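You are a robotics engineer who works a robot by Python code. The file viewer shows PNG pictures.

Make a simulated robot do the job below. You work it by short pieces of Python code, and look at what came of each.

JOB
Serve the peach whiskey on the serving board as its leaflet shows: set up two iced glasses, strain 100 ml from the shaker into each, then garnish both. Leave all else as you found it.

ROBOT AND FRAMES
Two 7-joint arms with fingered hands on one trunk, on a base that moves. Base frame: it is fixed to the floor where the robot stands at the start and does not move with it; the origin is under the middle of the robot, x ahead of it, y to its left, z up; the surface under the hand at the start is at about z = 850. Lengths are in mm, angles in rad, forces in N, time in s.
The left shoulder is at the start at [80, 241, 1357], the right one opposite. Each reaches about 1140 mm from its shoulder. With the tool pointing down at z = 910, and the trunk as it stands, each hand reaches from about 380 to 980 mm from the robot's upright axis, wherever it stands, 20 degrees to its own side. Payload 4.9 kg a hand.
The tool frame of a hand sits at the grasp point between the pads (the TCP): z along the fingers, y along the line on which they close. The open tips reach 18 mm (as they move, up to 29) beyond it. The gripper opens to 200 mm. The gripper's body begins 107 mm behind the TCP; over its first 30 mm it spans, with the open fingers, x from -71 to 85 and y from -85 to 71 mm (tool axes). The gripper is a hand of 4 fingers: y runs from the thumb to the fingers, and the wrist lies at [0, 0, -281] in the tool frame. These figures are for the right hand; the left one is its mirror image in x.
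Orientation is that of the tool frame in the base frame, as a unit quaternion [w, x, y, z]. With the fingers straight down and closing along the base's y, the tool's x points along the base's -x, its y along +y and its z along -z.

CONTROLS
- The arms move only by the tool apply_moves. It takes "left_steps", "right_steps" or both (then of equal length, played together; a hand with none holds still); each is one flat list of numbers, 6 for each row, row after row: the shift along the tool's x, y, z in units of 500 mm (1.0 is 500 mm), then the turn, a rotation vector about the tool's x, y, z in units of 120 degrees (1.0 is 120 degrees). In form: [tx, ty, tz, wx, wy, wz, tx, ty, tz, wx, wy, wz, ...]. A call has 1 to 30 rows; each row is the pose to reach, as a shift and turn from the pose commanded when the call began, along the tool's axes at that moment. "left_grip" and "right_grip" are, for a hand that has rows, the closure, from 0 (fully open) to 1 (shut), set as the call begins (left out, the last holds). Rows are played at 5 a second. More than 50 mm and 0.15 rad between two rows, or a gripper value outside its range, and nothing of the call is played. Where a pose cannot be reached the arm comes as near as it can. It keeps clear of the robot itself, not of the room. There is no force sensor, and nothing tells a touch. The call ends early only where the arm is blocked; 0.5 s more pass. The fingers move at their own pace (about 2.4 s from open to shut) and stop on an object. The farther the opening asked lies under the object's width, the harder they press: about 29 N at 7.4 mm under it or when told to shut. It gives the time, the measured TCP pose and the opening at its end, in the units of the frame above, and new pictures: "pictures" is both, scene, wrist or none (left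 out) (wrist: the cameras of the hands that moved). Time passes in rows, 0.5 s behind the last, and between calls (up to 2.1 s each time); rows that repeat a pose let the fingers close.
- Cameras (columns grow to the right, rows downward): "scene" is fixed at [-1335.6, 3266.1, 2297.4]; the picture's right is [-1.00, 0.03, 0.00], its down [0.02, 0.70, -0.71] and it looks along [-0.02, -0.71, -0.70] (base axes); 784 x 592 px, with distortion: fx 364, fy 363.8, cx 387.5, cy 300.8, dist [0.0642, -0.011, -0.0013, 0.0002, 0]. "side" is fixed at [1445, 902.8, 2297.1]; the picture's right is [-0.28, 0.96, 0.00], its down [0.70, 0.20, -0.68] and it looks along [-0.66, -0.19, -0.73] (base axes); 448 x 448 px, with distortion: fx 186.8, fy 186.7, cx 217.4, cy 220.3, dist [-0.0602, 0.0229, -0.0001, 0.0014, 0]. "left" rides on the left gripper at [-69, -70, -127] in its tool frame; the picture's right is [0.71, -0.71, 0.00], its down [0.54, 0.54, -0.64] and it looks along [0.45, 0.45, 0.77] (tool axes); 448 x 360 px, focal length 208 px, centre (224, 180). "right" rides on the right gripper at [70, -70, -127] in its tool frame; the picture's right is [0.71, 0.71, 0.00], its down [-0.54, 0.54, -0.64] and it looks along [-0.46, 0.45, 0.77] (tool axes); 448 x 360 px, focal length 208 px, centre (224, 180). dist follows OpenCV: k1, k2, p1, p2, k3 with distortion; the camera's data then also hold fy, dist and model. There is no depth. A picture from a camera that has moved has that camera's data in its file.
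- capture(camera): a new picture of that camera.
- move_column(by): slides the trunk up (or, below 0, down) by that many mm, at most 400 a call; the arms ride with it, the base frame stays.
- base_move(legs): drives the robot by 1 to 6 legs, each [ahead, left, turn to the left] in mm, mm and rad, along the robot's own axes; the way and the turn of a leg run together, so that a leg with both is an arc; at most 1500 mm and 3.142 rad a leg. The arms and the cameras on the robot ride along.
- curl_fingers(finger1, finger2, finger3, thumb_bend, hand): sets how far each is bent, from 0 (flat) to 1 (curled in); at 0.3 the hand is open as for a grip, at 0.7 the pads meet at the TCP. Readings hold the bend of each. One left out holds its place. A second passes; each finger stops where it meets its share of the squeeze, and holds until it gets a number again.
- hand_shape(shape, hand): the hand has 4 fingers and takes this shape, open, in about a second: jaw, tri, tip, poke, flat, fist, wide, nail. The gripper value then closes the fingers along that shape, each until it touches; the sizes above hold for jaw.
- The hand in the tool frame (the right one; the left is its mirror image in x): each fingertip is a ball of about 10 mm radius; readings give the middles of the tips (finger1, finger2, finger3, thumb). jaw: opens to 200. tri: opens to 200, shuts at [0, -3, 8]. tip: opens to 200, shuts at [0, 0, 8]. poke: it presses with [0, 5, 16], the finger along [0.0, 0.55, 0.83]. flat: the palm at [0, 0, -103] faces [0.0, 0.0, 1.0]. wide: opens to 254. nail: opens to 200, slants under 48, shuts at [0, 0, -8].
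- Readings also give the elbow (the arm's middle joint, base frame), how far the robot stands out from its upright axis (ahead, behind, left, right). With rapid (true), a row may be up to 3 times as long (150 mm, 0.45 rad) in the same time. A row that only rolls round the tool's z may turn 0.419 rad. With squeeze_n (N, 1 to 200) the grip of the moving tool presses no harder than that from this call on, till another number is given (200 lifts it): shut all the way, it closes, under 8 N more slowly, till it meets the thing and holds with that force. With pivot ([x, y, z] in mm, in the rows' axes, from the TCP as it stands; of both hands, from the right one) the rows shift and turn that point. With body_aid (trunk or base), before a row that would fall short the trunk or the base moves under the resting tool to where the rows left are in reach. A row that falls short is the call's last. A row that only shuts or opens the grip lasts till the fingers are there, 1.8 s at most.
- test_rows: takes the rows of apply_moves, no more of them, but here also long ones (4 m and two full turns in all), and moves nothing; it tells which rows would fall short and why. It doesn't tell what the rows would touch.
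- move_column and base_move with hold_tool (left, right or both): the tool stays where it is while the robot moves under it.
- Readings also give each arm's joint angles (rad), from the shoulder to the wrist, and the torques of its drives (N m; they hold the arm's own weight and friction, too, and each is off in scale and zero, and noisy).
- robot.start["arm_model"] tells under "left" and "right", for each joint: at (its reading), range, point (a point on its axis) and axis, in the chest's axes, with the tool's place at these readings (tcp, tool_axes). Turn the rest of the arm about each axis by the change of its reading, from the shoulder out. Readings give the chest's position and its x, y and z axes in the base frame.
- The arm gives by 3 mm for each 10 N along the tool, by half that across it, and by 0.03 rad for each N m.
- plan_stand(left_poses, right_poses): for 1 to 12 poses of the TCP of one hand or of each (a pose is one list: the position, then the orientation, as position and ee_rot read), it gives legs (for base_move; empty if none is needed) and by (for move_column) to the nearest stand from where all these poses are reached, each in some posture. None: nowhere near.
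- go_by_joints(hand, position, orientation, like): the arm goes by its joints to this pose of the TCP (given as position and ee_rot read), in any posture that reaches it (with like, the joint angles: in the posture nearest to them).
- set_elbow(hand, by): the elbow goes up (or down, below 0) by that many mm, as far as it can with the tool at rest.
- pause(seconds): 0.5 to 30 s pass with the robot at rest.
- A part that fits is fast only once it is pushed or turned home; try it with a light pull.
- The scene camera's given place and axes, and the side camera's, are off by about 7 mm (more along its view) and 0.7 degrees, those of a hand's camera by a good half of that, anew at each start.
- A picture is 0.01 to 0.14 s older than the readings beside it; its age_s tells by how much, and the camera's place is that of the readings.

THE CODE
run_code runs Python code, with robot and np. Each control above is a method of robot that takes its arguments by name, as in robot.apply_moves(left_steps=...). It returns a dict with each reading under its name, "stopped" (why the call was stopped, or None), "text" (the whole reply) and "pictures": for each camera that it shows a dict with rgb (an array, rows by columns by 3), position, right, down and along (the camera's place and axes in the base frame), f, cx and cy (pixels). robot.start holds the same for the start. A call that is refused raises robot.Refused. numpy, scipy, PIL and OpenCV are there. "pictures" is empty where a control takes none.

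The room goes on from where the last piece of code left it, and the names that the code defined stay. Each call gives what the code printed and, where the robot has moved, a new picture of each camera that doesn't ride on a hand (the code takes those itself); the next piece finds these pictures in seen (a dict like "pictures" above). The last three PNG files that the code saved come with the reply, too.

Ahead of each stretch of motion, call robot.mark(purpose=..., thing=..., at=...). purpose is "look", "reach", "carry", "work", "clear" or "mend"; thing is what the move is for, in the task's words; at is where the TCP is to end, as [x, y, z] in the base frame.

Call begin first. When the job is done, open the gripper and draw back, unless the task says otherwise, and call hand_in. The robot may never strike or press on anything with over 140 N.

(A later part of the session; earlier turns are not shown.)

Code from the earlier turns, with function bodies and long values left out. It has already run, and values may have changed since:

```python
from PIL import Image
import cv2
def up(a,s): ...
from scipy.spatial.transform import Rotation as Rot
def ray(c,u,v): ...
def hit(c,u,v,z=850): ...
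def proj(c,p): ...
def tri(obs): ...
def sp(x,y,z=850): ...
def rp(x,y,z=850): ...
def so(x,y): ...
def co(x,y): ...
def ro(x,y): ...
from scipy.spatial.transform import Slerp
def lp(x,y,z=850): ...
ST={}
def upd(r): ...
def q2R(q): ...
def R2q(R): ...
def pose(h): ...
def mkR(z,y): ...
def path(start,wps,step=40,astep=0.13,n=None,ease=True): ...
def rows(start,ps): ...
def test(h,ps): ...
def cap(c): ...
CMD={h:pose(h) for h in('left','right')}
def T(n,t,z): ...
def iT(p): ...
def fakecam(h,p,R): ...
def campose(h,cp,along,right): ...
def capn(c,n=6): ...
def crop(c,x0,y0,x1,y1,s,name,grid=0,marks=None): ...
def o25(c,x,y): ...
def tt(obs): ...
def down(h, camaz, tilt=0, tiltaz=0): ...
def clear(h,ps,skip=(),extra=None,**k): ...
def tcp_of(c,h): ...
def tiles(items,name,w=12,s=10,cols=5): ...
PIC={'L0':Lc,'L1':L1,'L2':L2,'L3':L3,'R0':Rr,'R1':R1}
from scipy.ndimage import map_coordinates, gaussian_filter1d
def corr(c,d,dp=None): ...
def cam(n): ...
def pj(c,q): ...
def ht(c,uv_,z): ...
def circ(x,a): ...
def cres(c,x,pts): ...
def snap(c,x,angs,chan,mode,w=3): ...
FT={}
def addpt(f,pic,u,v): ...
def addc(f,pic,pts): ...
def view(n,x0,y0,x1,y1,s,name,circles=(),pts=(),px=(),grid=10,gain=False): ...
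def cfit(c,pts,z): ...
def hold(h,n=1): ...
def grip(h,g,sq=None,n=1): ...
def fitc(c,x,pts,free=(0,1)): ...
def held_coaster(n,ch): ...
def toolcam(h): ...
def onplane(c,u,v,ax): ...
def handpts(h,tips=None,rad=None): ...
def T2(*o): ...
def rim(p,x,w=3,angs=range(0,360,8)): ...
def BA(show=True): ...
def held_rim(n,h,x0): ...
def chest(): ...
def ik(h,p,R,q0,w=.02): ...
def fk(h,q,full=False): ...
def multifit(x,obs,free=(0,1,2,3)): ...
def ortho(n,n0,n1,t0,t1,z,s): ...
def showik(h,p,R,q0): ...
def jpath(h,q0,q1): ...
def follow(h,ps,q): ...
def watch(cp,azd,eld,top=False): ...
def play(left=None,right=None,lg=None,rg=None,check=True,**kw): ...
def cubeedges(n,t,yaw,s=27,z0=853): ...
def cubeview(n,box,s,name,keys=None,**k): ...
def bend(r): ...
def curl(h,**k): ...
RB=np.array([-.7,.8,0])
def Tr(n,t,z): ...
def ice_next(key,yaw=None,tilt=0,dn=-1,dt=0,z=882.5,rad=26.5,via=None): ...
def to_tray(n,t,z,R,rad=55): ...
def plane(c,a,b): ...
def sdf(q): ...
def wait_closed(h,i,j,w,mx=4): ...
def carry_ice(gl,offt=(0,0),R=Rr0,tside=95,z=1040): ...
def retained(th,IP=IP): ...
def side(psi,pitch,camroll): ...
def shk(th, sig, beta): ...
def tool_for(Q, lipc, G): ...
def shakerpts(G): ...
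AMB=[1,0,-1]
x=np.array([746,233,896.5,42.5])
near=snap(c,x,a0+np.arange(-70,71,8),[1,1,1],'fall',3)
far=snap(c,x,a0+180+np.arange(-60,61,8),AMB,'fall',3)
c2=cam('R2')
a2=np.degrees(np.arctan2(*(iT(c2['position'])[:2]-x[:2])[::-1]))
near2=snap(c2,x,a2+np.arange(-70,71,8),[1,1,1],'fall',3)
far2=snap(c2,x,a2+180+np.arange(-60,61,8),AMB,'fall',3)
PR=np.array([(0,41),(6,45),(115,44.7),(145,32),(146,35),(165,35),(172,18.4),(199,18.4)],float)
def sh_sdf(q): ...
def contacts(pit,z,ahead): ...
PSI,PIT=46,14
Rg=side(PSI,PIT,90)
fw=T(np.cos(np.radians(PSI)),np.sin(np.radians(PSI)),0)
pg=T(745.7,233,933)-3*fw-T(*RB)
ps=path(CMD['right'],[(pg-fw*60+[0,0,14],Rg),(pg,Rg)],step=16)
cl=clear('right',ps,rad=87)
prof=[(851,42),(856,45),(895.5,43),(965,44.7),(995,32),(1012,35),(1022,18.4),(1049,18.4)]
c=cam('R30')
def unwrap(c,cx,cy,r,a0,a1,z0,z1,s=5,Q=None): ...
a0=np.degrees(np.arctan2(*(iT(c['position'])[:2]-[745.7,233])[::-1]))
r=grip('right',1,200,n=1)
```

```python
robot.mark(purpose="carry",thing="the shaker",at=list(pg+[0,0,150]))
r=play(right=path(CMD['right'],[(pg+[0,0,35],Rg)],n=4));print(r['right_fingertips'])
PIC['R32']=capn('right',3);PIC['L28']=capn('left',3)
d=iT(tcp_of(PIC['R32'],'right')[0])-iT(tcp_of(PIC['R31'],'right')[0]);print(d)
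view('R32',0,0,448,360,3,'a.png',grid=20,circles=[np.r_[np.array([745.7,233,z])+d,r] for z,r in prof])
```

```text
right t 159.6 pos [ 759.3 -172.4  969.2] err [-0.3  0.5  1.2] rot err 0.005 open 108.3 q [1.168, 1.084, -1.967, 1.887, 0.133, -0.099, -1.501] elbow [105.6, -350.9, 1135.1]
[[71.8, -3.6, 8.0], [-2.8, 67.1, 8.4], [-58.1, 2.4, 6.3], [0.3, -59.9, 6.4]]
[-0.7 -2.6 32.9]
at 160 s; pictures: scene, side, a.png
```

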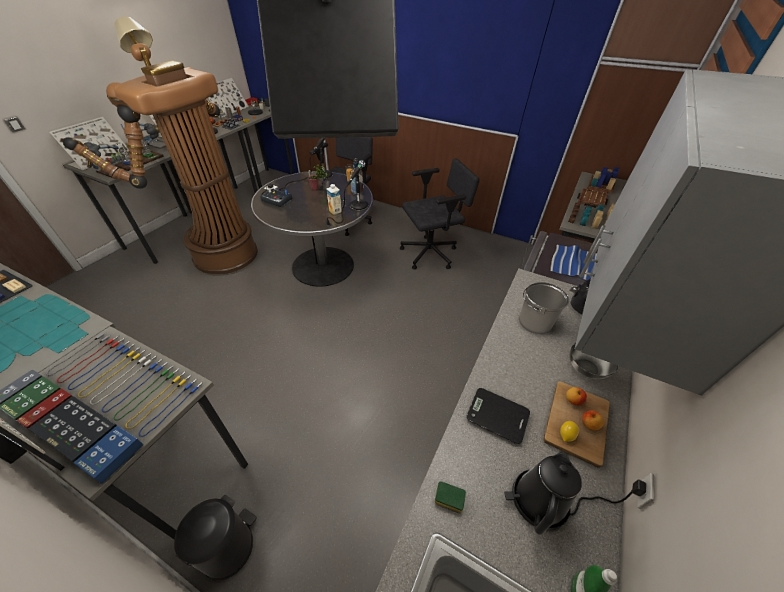

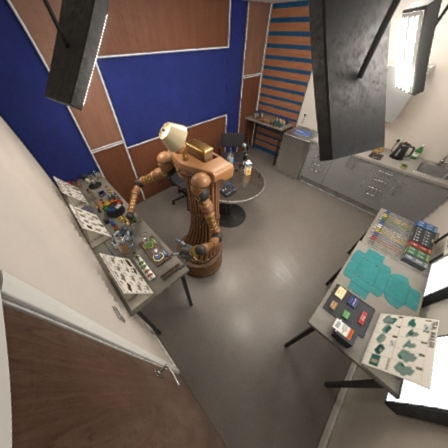

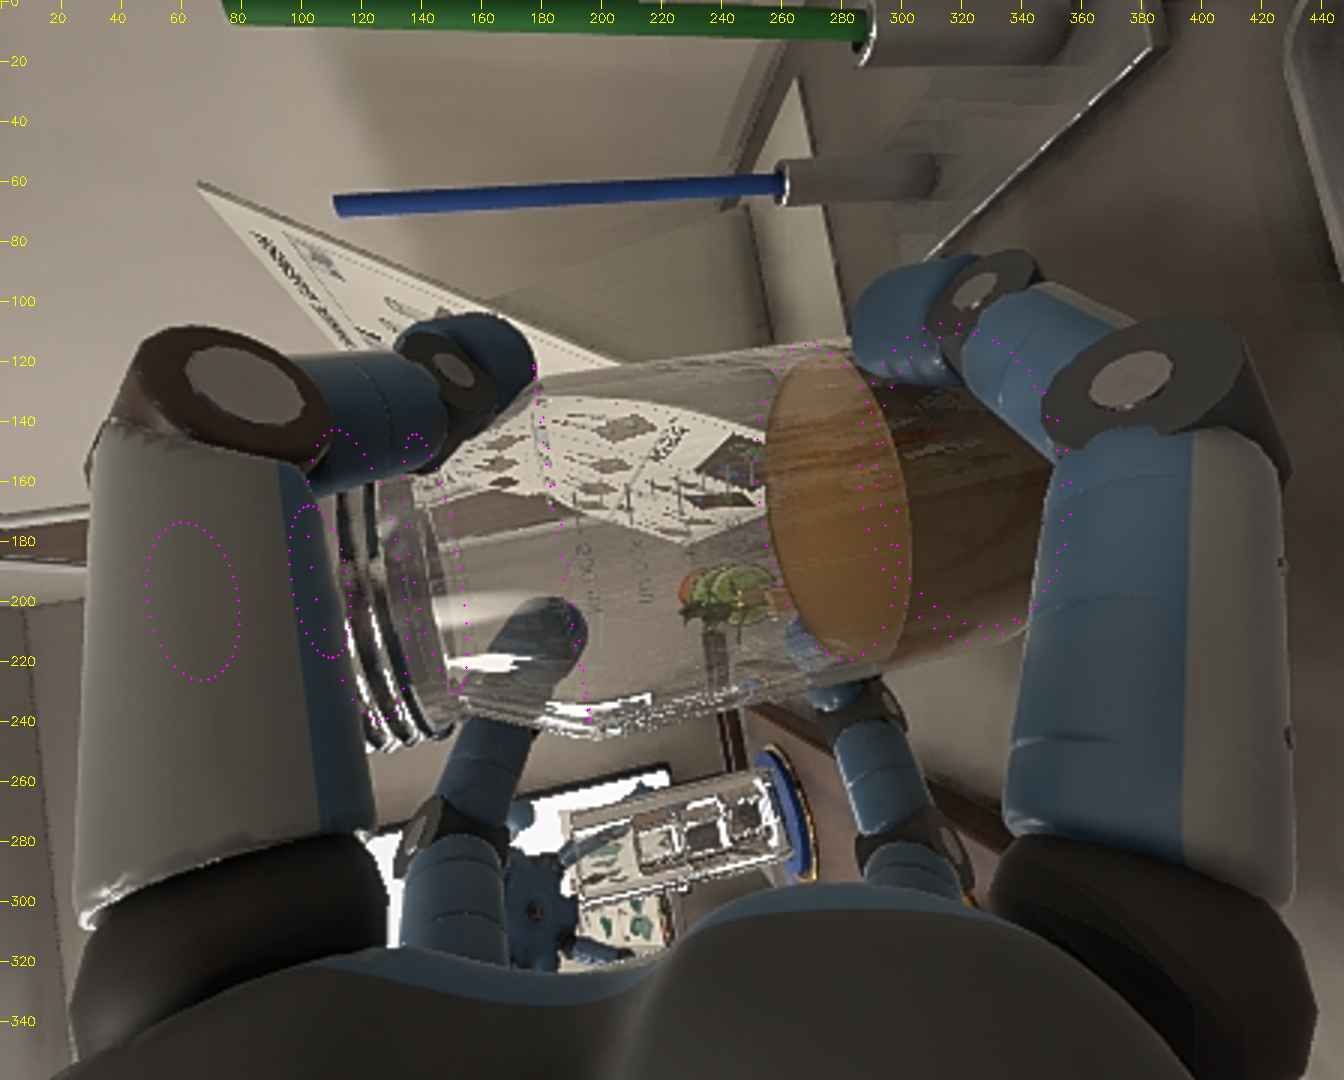

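```python
pt,Rt_=tcp_of(PIC['R31'],'right')
G=(pg+T(*RB)+T(2,2,5.5)-T(745.7,233,850),Rg)     # tool relative to the base of the shaker
def lippose(gl,th,sig,beta,zlip,back=13,side_=0,G_=None):
    G_=G_ or G
    Q=shk(th,sig,beta);d=np.array([np.cos(np.radians(sig)),np.sin(np.radians(sig)),0]);s=np.array([-d[1],d[0],0])
    lip=np.r_[FT[gl][:2],zlip]-back*d+side_*s
    t=np.radians(th);cen=lip-17.5*(d*np.cos(t)-np.array([0,0,1])*np.sin(t))
    p,R=tool_for(Q,cen,G_);return p-T(*RB),R
P68=lippose('gG',68,145,30,1068)
S_=Slerp([0,1],Rot.concatenate([Rg,P68[1]]))
ps=path(CMD['right'],[(pg+T(-6,-4,85),Rg),(T(700,228,1065),S_(.45)),P68],step=26,astep=.1)
cl=clear('right',ps,rad=66,extra=shakerpts(G),skip=('shaker','cap','neck'));print(len(ps),iT(P68[0]),cl)
assert min(v[0] for v in cl.values())>8
robot.mark(purpose="carry",thing="the shaker",at=list(P68[0]))
r=play(right=ps);print(r['right_fingertips'])
PIC['R33']=capn('right',3);PIC['L29']=capn('left',5)
def shakercircles(p,R,G):
    Q=R*G[1].inv();b=p-Q.apply(G[0]);a=np.radians(np.arange(0,360,15))
    return np.vstack([iT(b+Q.apply(np.c_[r*np.cos(a),r*np.sin(a),a*0+h])) for h,r in((5,45),(115,44.7),(146,35),(165,35),(199,18.4))])
SC=shakercircles(CMD['right'][0]+T(*RB),CMD['right'][1],G)
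view('R33',0,0,448,360,3,'a.png',grid=20,px=pj(cam('R33'),SC))
view('L29',150,110,310,270,7,'b.png',px=pj(cam('L29'),SC))
```

```text
17 [ 663.4  243.9 1043. ] {'straw1': (45, 0), 'mint': (59, 0), 'table': (46, 0), 'rack': (56, 0), 'leaflet': (55, 0), 'glassG': (15, 16)}
right t 163.6 pos [ 696.5 -118.5 1043.6] err [0.  1.9 0.6] rot err 0.002 open 108.2 q [0.956, 1.775, -2.14, 2.201, -0.117, -0.278, -1.934] elbow [191.5, -396.8, 1427.8]
[[70.6, -1.1, 8.2], [-2.8, 67.1, 8.4], [-58.8, 0.4, 6.9], [-0.5, -60.8, 6.7]]
at 164 s; pictures: scene, side, a.png, b.png
```

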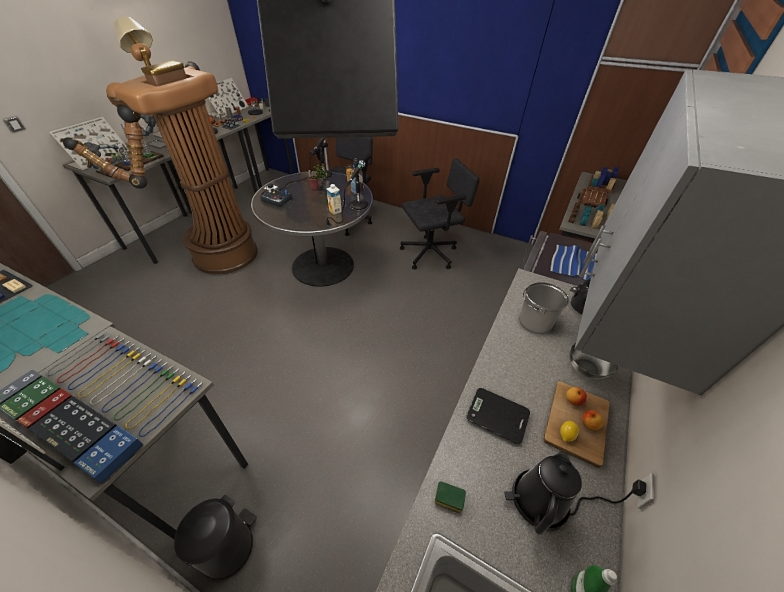

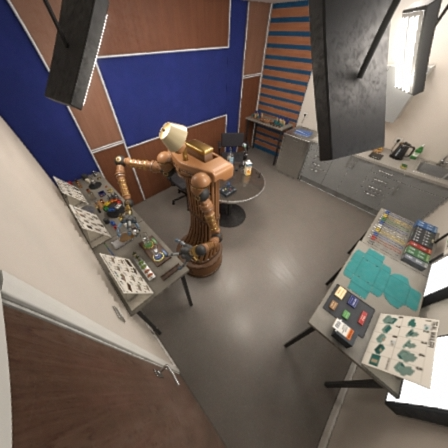

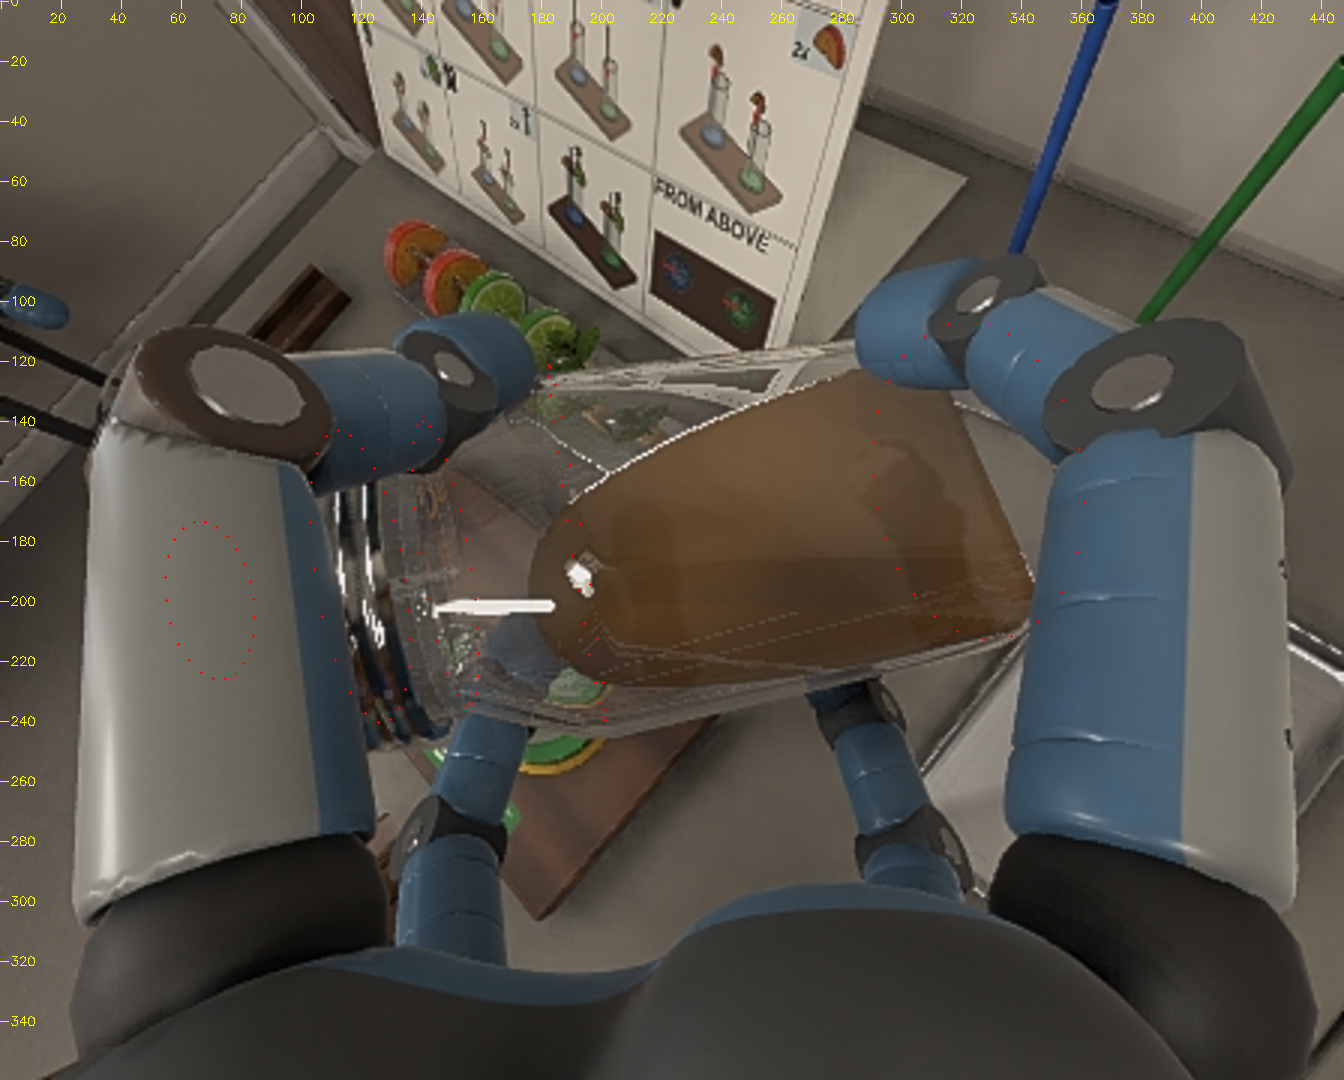

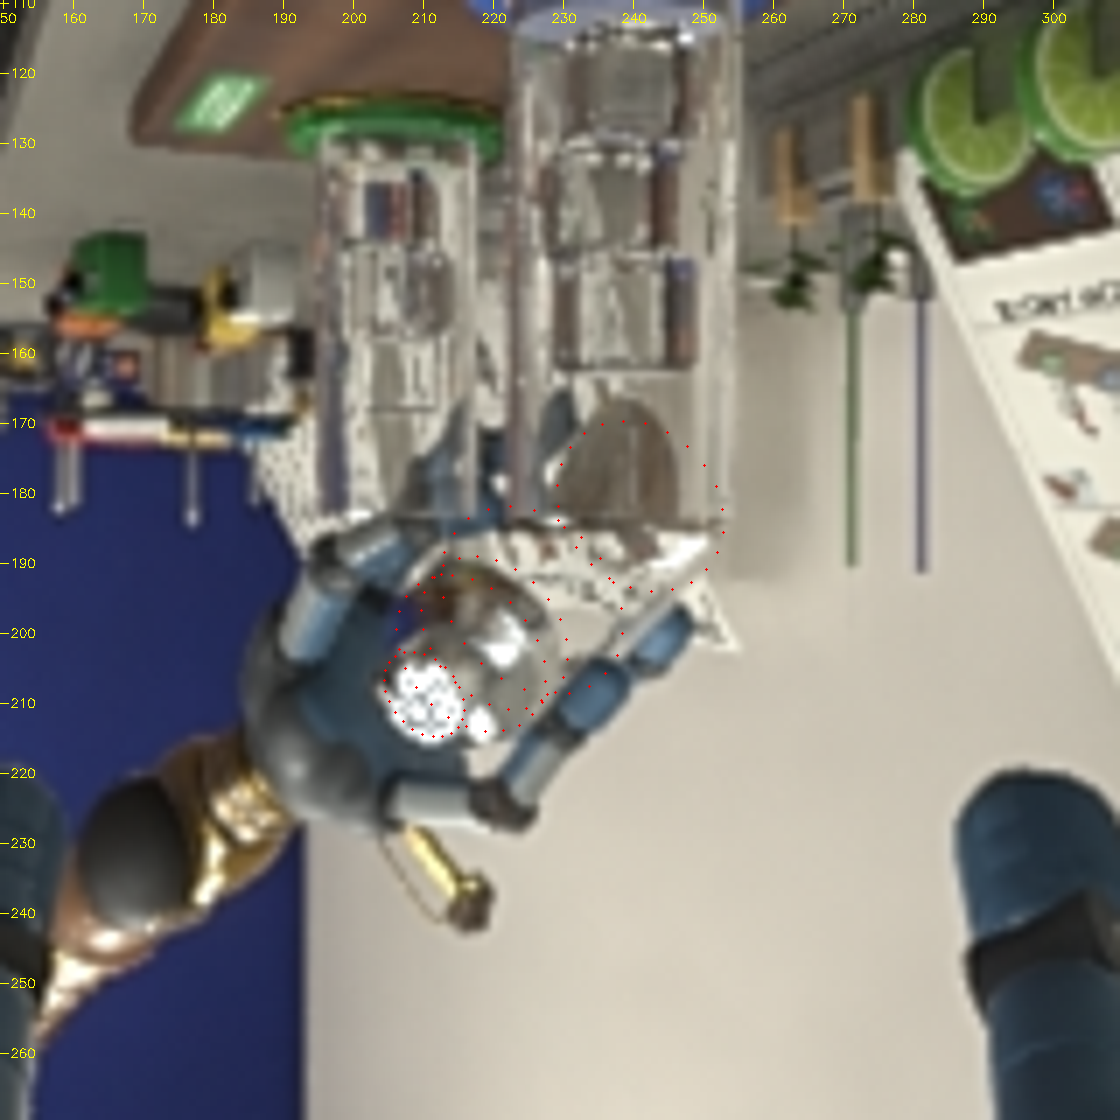

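```python
cL=cam('L29')
def levelfun(gl,ref,du,dv):
    g=FT[gl];cp=iT(cL['position']);v=g[:2]-cp[:2];v/=np.linalg.norm(v);s=np.array([-v[1],v[0]])
    zs=np.arange(884,1000,.5);us=np.linspace(-21,21,15)
    P_=np.array([[np.r_[g[:2]+s*u+v*np.sqrt(27**2-u*u),z] for u in us] for z in zs])
    uv_=pj(cL,P_.reshape(-1,3))+[du,dv]
    def amber(rgb):
        I=rgb.astype(float);A=np.log((I[...,0]+12)/(I[...,2]+12))
        return map_coordinates(A,uv_.T[::-1],order=1).reshape(len(zs),-1)
    A0=amber(ref)
    def f(rgb,prof=False):
        d=np.median(amber(rgb)-A0,1)
        if prof: return zs,d
        ok=d>.13;ok[zs>985]=False
        run=np.convolve(ok,np.ones(6),'same')>=6
        if not run.any(): return 0.
        i=np.where(run)[0].max();j=i
        hi=np.median(d[max(0,i-14):i+1]);th=max(hi/2,.1)
        j=max(0,i-10)+int(np.argmax(d[max(0,i-10):i+1]))
        while j<len(d)-1 and d[j]>th:j+=1
        return float(zs[j])
    return f
lvG=levelfun('gG',PIC['L29']['rgb'],.8,-.7)
def zl(th): return float(np.interp(th,[68,80,88,100],[1068,1045,1034,1031]))
def bt(th): return float(np.interp(th,[68,88],[30,35]))
LOG=[];TH=68.
def tilt(gl,ths,sig=145,back=9):
    global TH
    ps=[lippose(gl,t,sig,bt(t),zl(t),back=float(np.interp(t,[68,80],[13,back]))) for t in ths]
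    r=upd(robot.apply_moves(right_steps=rows(CMD['right'],ps),pictures='none'))
    assert not r['stopped'] and 'out of reach' not in r['text'],r['text']
    CMD['right']=ps[-1];TH=ths[-1]
    c=cap('left');LOG.append((r['time'],TH,c['rgb']));return c['rgb']
allp=[lippose('gG',t,145,bt(t),zl(t),back=9) for t in range(70,104,2)]
print(test('right',allp)[:200],clear('right',allp,rad=66,extra=shakerpts(G),skip=('shaker','cap','neck')))
robot.mark(purpose="work",thing="strain 100 ml into the GUEST glass",at=list(allp[12][0]))
z=lvG(tilt('gG',[70,73,76,78.5,80]));print(ST['time'],TH,z)
while z<893 and TH<93:
    z=lvG(tilt('gG',[TH+.75,TH+1.5]));print(ST['time'],TH,z)
def strip(items,box,s,name):
    x0,y0,x1,y1=box;ims=[]
    for t,th,rgb in items:
        a=np.array(Image.fromarray(rgb[y0:y1,x0:x1][::-1,::-1]).resize(((x1-x0)*s,(y1-y0)*s),Image.BICUBIC));cv2.putText(a,'%.1fs %.1f'%(t,th),(2,14),0,.5,(0,255,255),1);ims.append(a)
    Image.fromarray(np.hstack(ims)).save(name)
strip(LOG[-5:],(188,120,232,215),6,'a.png')
```

```text
every row is in reach
right fingertips at the last pose, as now bent (base frame): [[733.0, -136.0, 1125.0], [687.0, -172.0, 1043.0], [671.0, -90.0, 1020.0], [709.0, -54.0, 1088.0]] {'glassG': (9, 9)}
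165.1 80 0.0
166.0 81.5 0.0
166.9 83.0 0.0
167.8 84.5 0.0
169.5 86.0 0.0
170.5 87.5 0.0
171.4 89.0 0.0
172.3 90.5 0.0
173.3 92.0 0.0
174.2 93.5 0.0
at 174 s; pictures: scene, side, a.png
```

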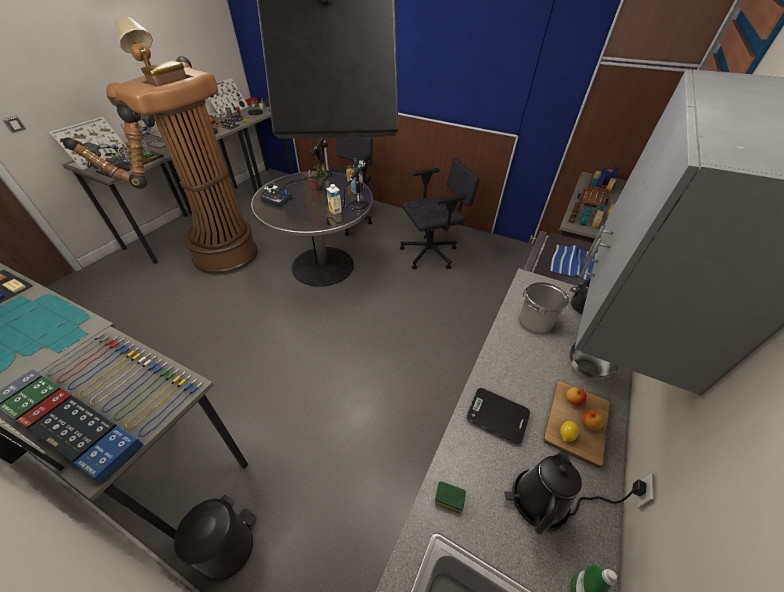

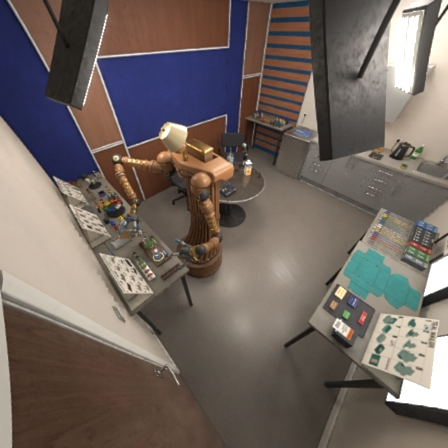

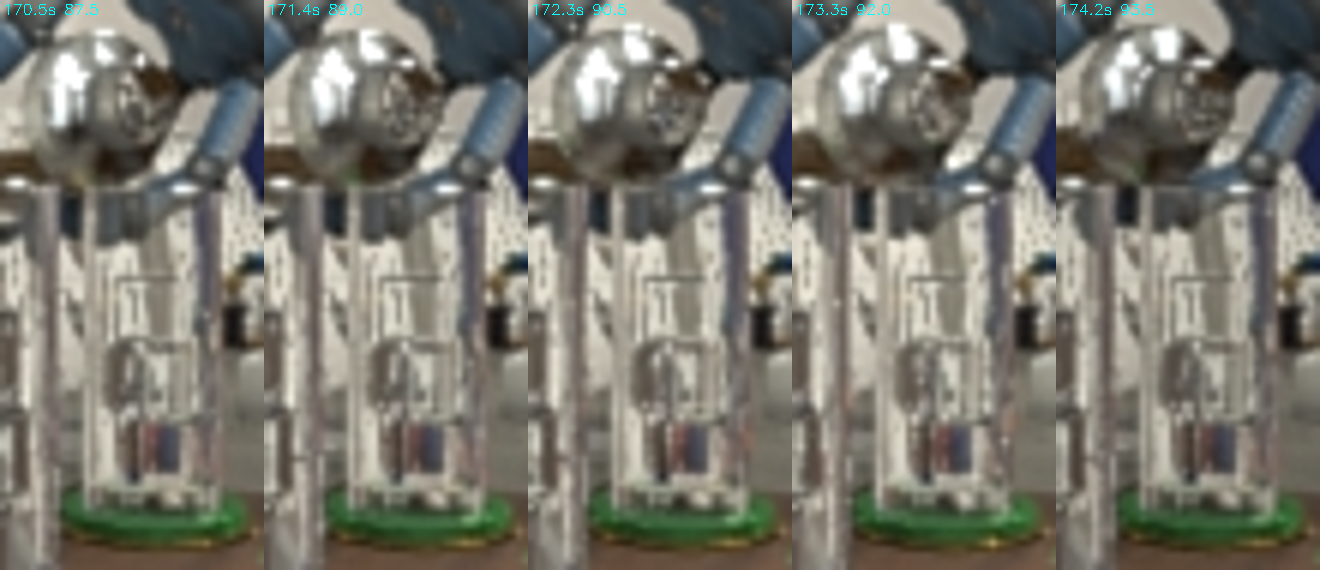

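```python
PIC['R34']=capn('right',2);PIC['L30']=capn('left',3)
SC=shakercircles(CMD['right'][0]+T(*RB),CMD['right'][1],G)
view('R34',0,0,448,360,3,'a.png',grid=20,px=pj(cam('R34'),SC))
view('L30',170,110,290,230,10,'b.png',px=pj(cam('L30'),SC))
print(lvG(PIC['L30']['rgb']),ST['right_fingertips'])
```

```text
0.0 [[70.6, -1.1, 8.2], [-3.6, 67.2, 7.6], [-58.8, 0.4, 6.9], [-0.5, -60.8, 6.7]]
at 174 s; pictures: a.png, b.png
```

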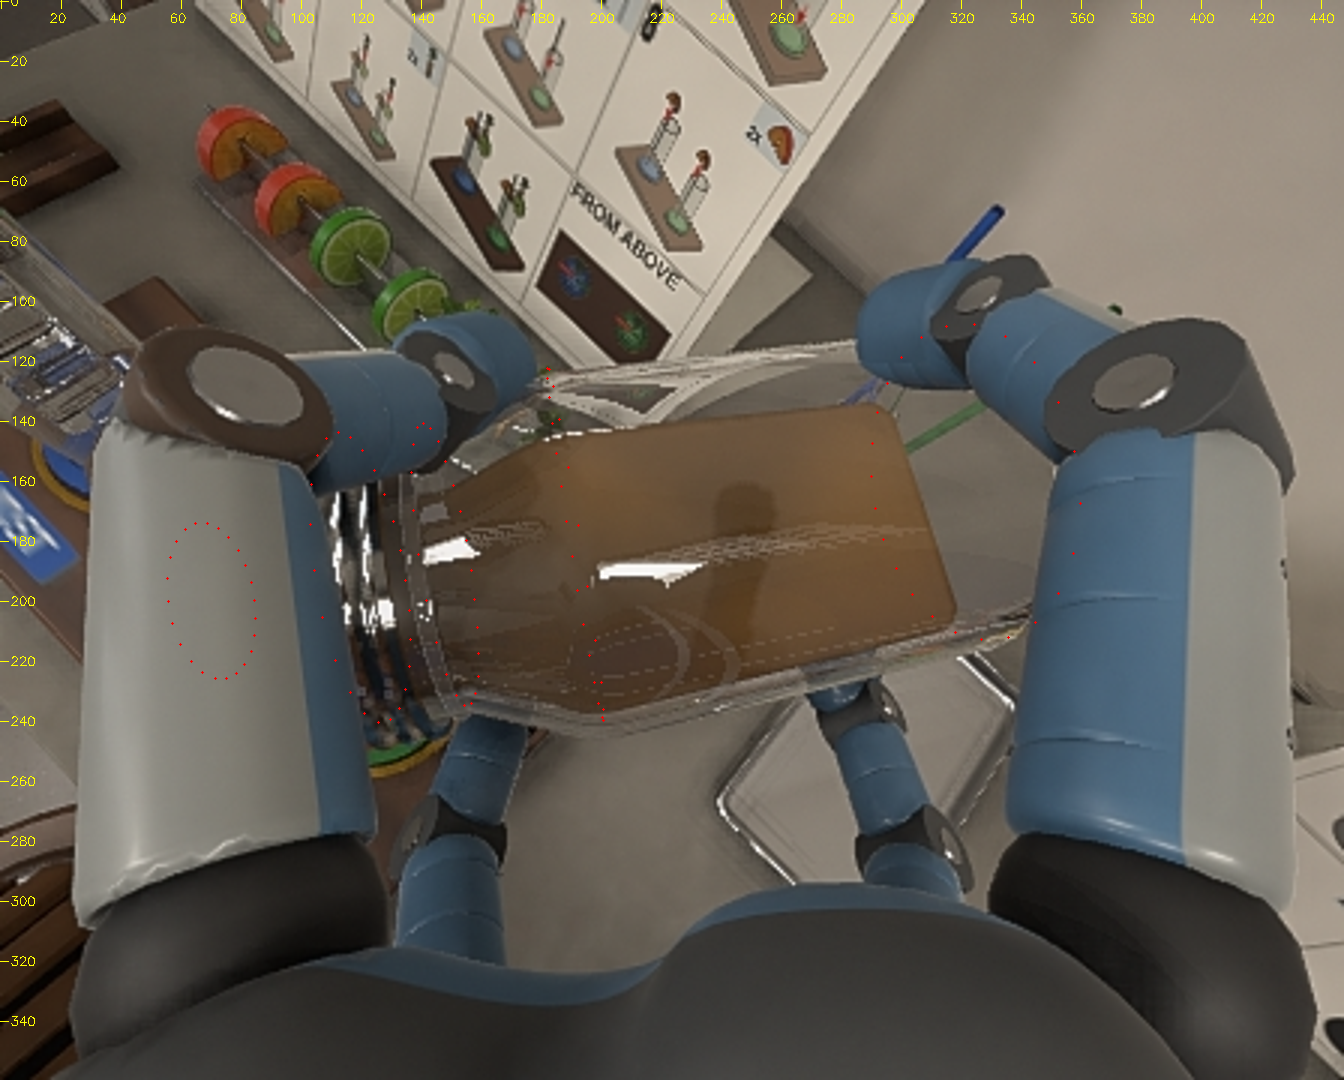

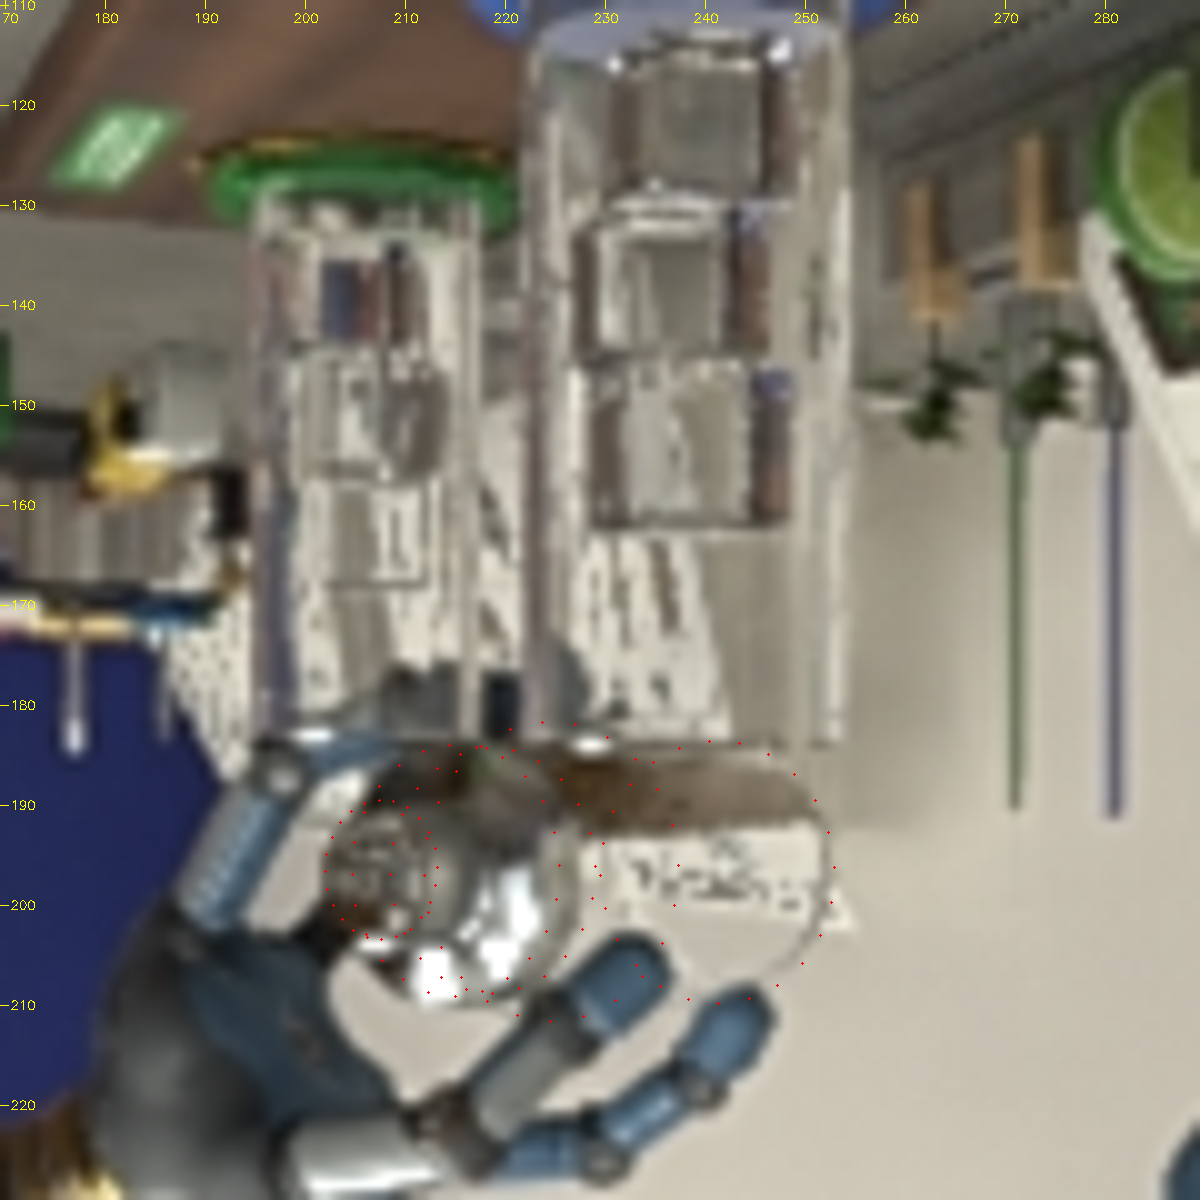

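```python
allp=[lippose('gG',t,145,bt(t),zl(t),back=9) for t in range(95,126,2)]
print(test('right',allp)[:100],clear('right',allp,rad=66,extra=shakerpts(G),skip=('shaker','cap','neck')))
z=0
while z<893 and TH<104:
    z=lvG(tilt('gG',[TH+1,TH+2]));print(ST['time'],TH,z)
strip(LOG[-5:],(188,120,232,215),6,'a.png')
```

```text
every row is in reach
right fingertips at the last pose, as now bent (base frame): [[712.0, -92.0, 1 {'glassG': (11, 0)}
175.1 95.5 0.0
176.0 97.5 0.0
176.9 99.5 0.0
177.8 101.5 0.0
179.4 103.5 889.5
181.0 105.5 912.5
at 182 s; pictures: scene, side, a.png
```

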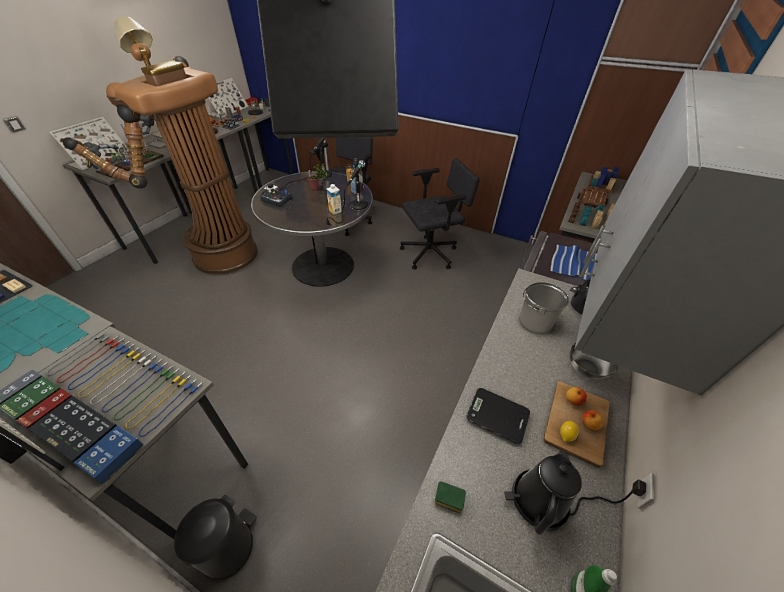

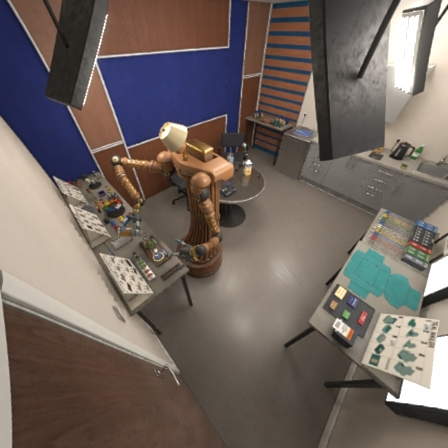

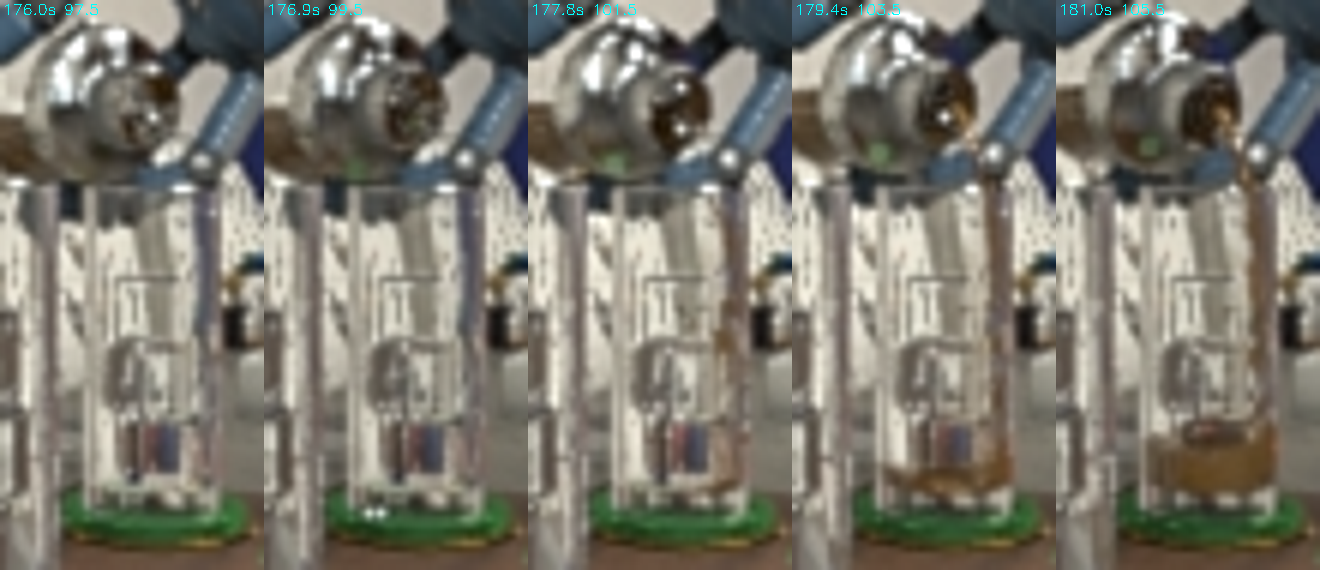

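```python
rgb=tilt('gG',[98,91,86],back=16);print(ST['time'],lvG(rgb))
PIC['L31']=capn('left',4);PIC['R35']=capn('right',2);print(lvG(PIC['L31']['rgb']))
view('L31',170,100,290,220,10,'b.png')
view('R35',0,0,448,360,3,'a.png',grid=20)
```

```text
185.4 935.5
936.0
at 185 s; pictures: scene, side, b.png, a.png
```

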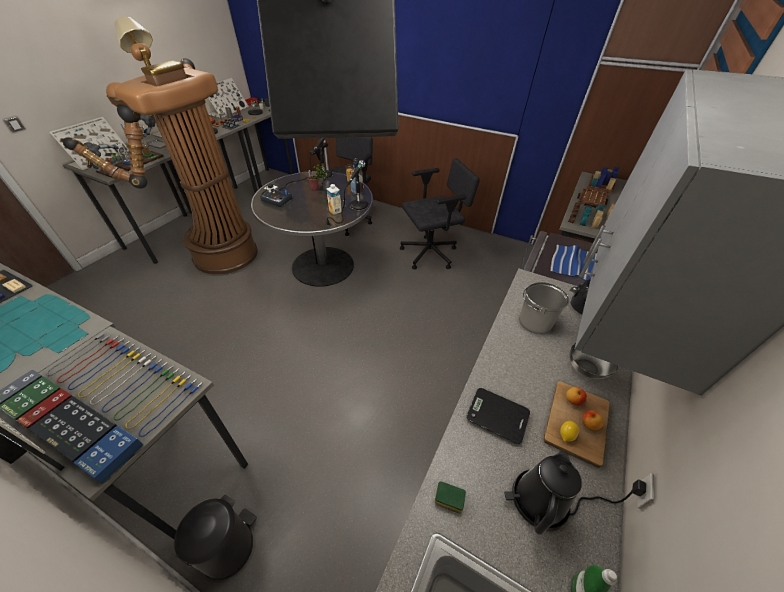

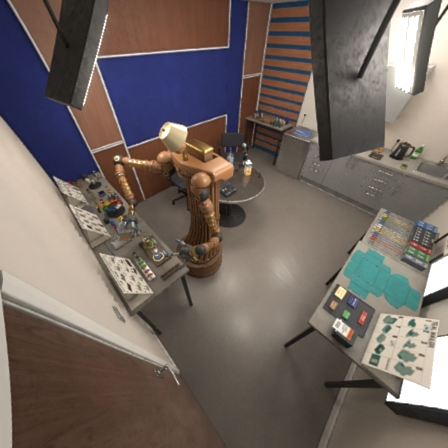

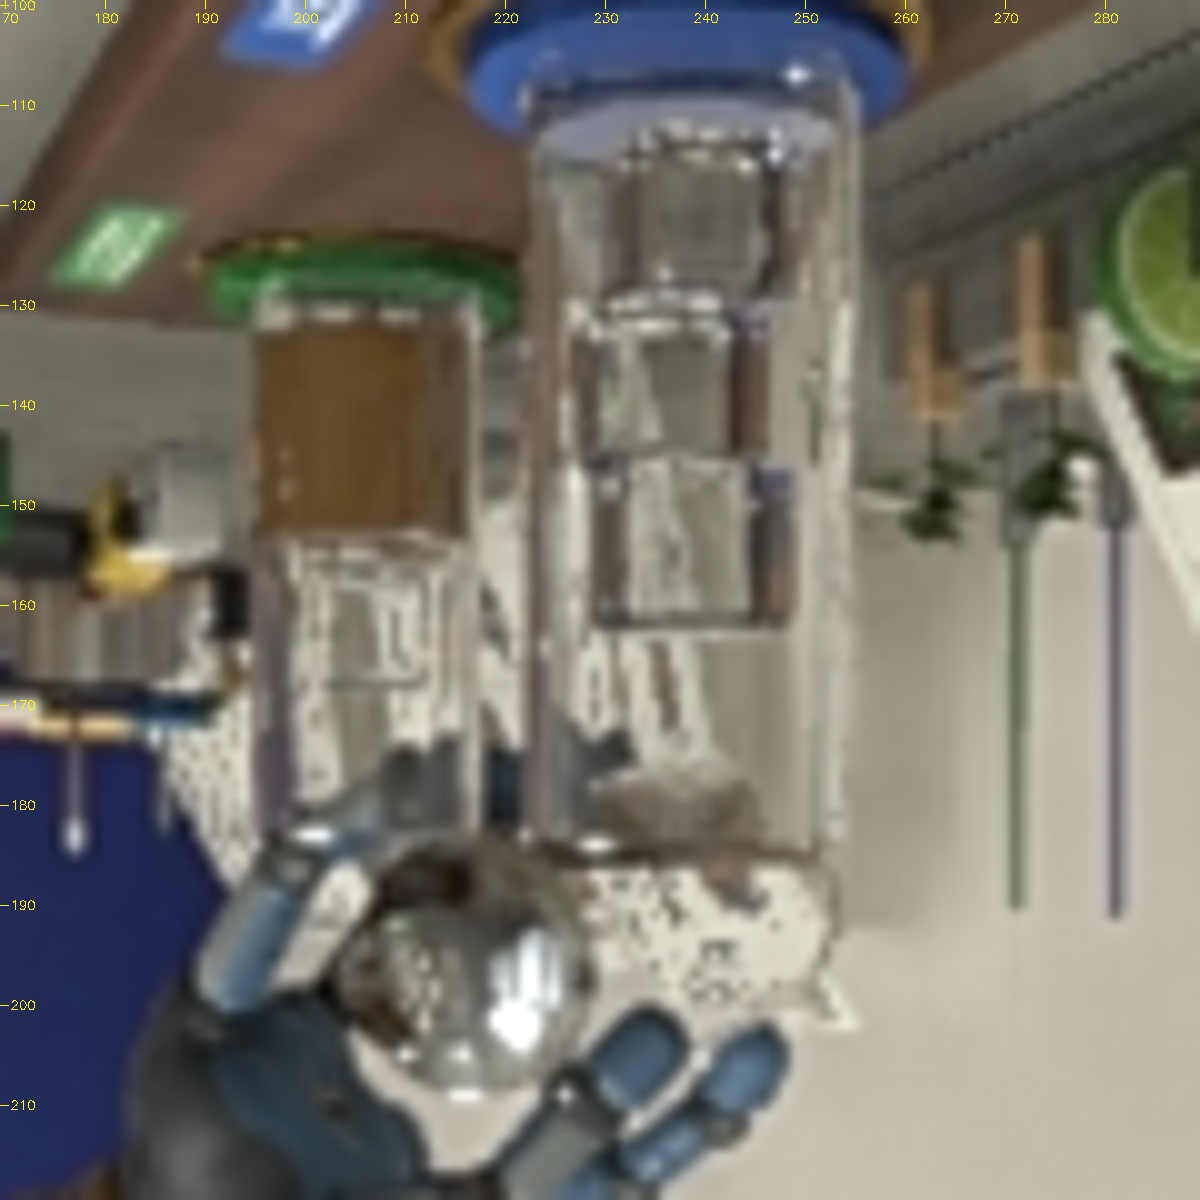

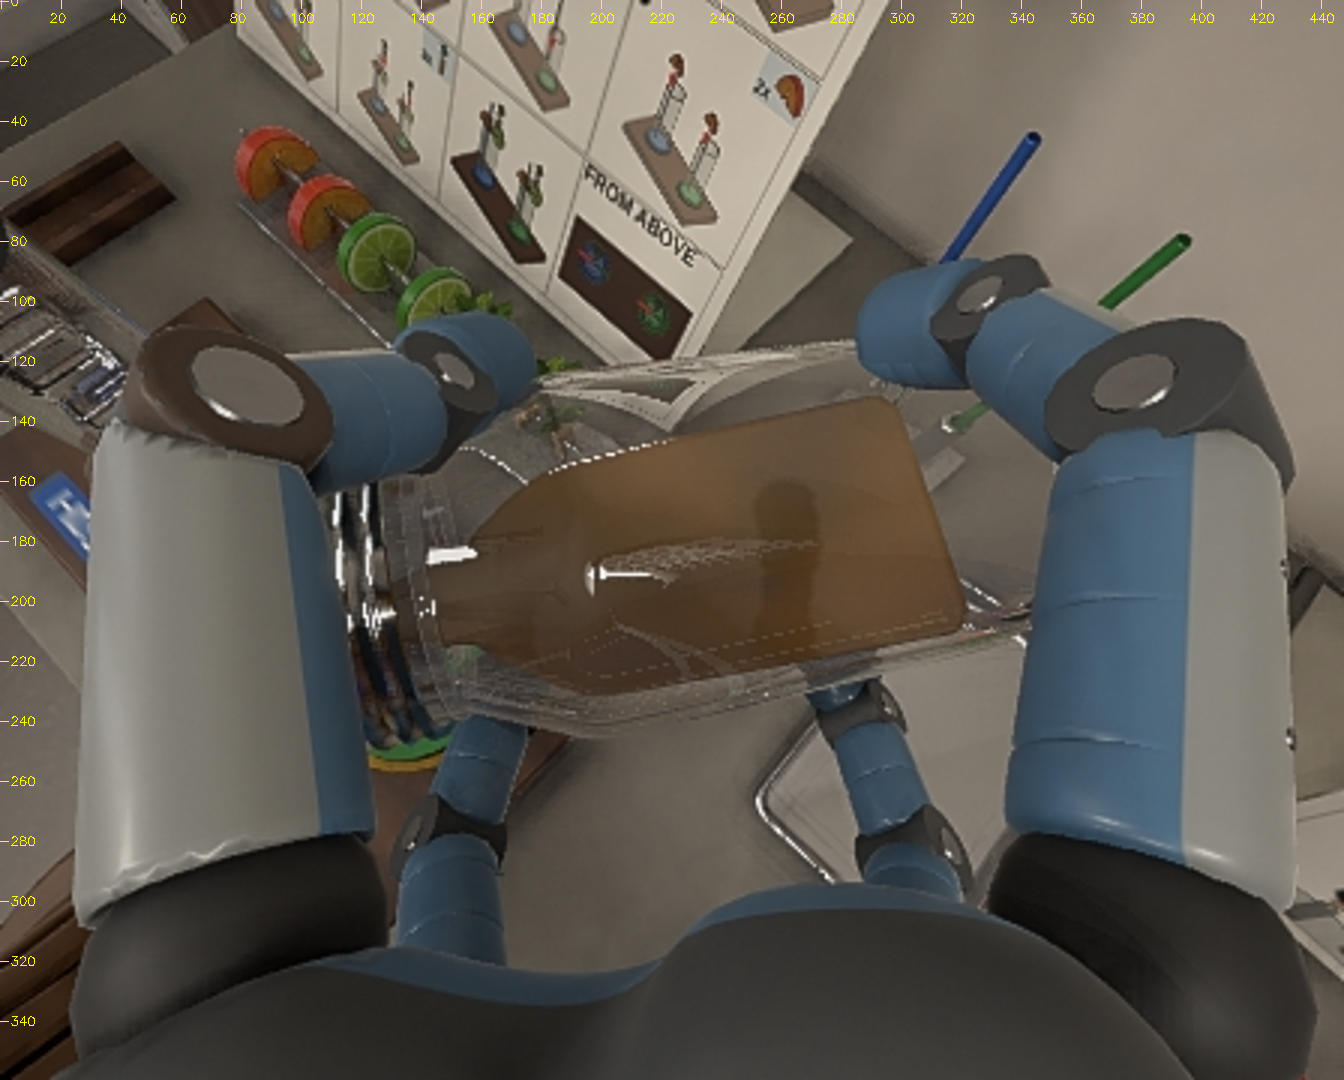

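```python
def outline(n):
    I=PIC[n]['rgb'].astype(float);A=np.log((I[...,0]+8)/(I[...,2]+8));return A
for n in('R33','R34','R35'):
    print(n,np.round(iT(tcp_of(PIC[n],'right')[0])))
a=[np.clip((outline(n)[110:250,125:355]-.1)*330,0,255).astype(np.uint8) for n in('R33','R34','R35')]
ims=[]
for x,n in zip(a,('R33','R34','R35')):
    view(n,125,110,355,250,5,n+'.png',gain=True)
old=[x for x in LOG if x[1]==86.0][0]
strip([old,LOG[-1]],(195,165,260,215),10,'c.png')
Image.fromarray(np.vstack([np.array(Image.open(n+'.png')) for n in('R34','R35')])).save('a.png')
Image.open('R33.png').save('b.png');Image.open('c.png').save('c.png')
```

```text
R33 [ 663.  245. 1041.]
R34 [ 660.  247. 1056.]
R35 [ 666.  241. 1045.]
at 185 s; pictures: a.png, b.png, c.png
```

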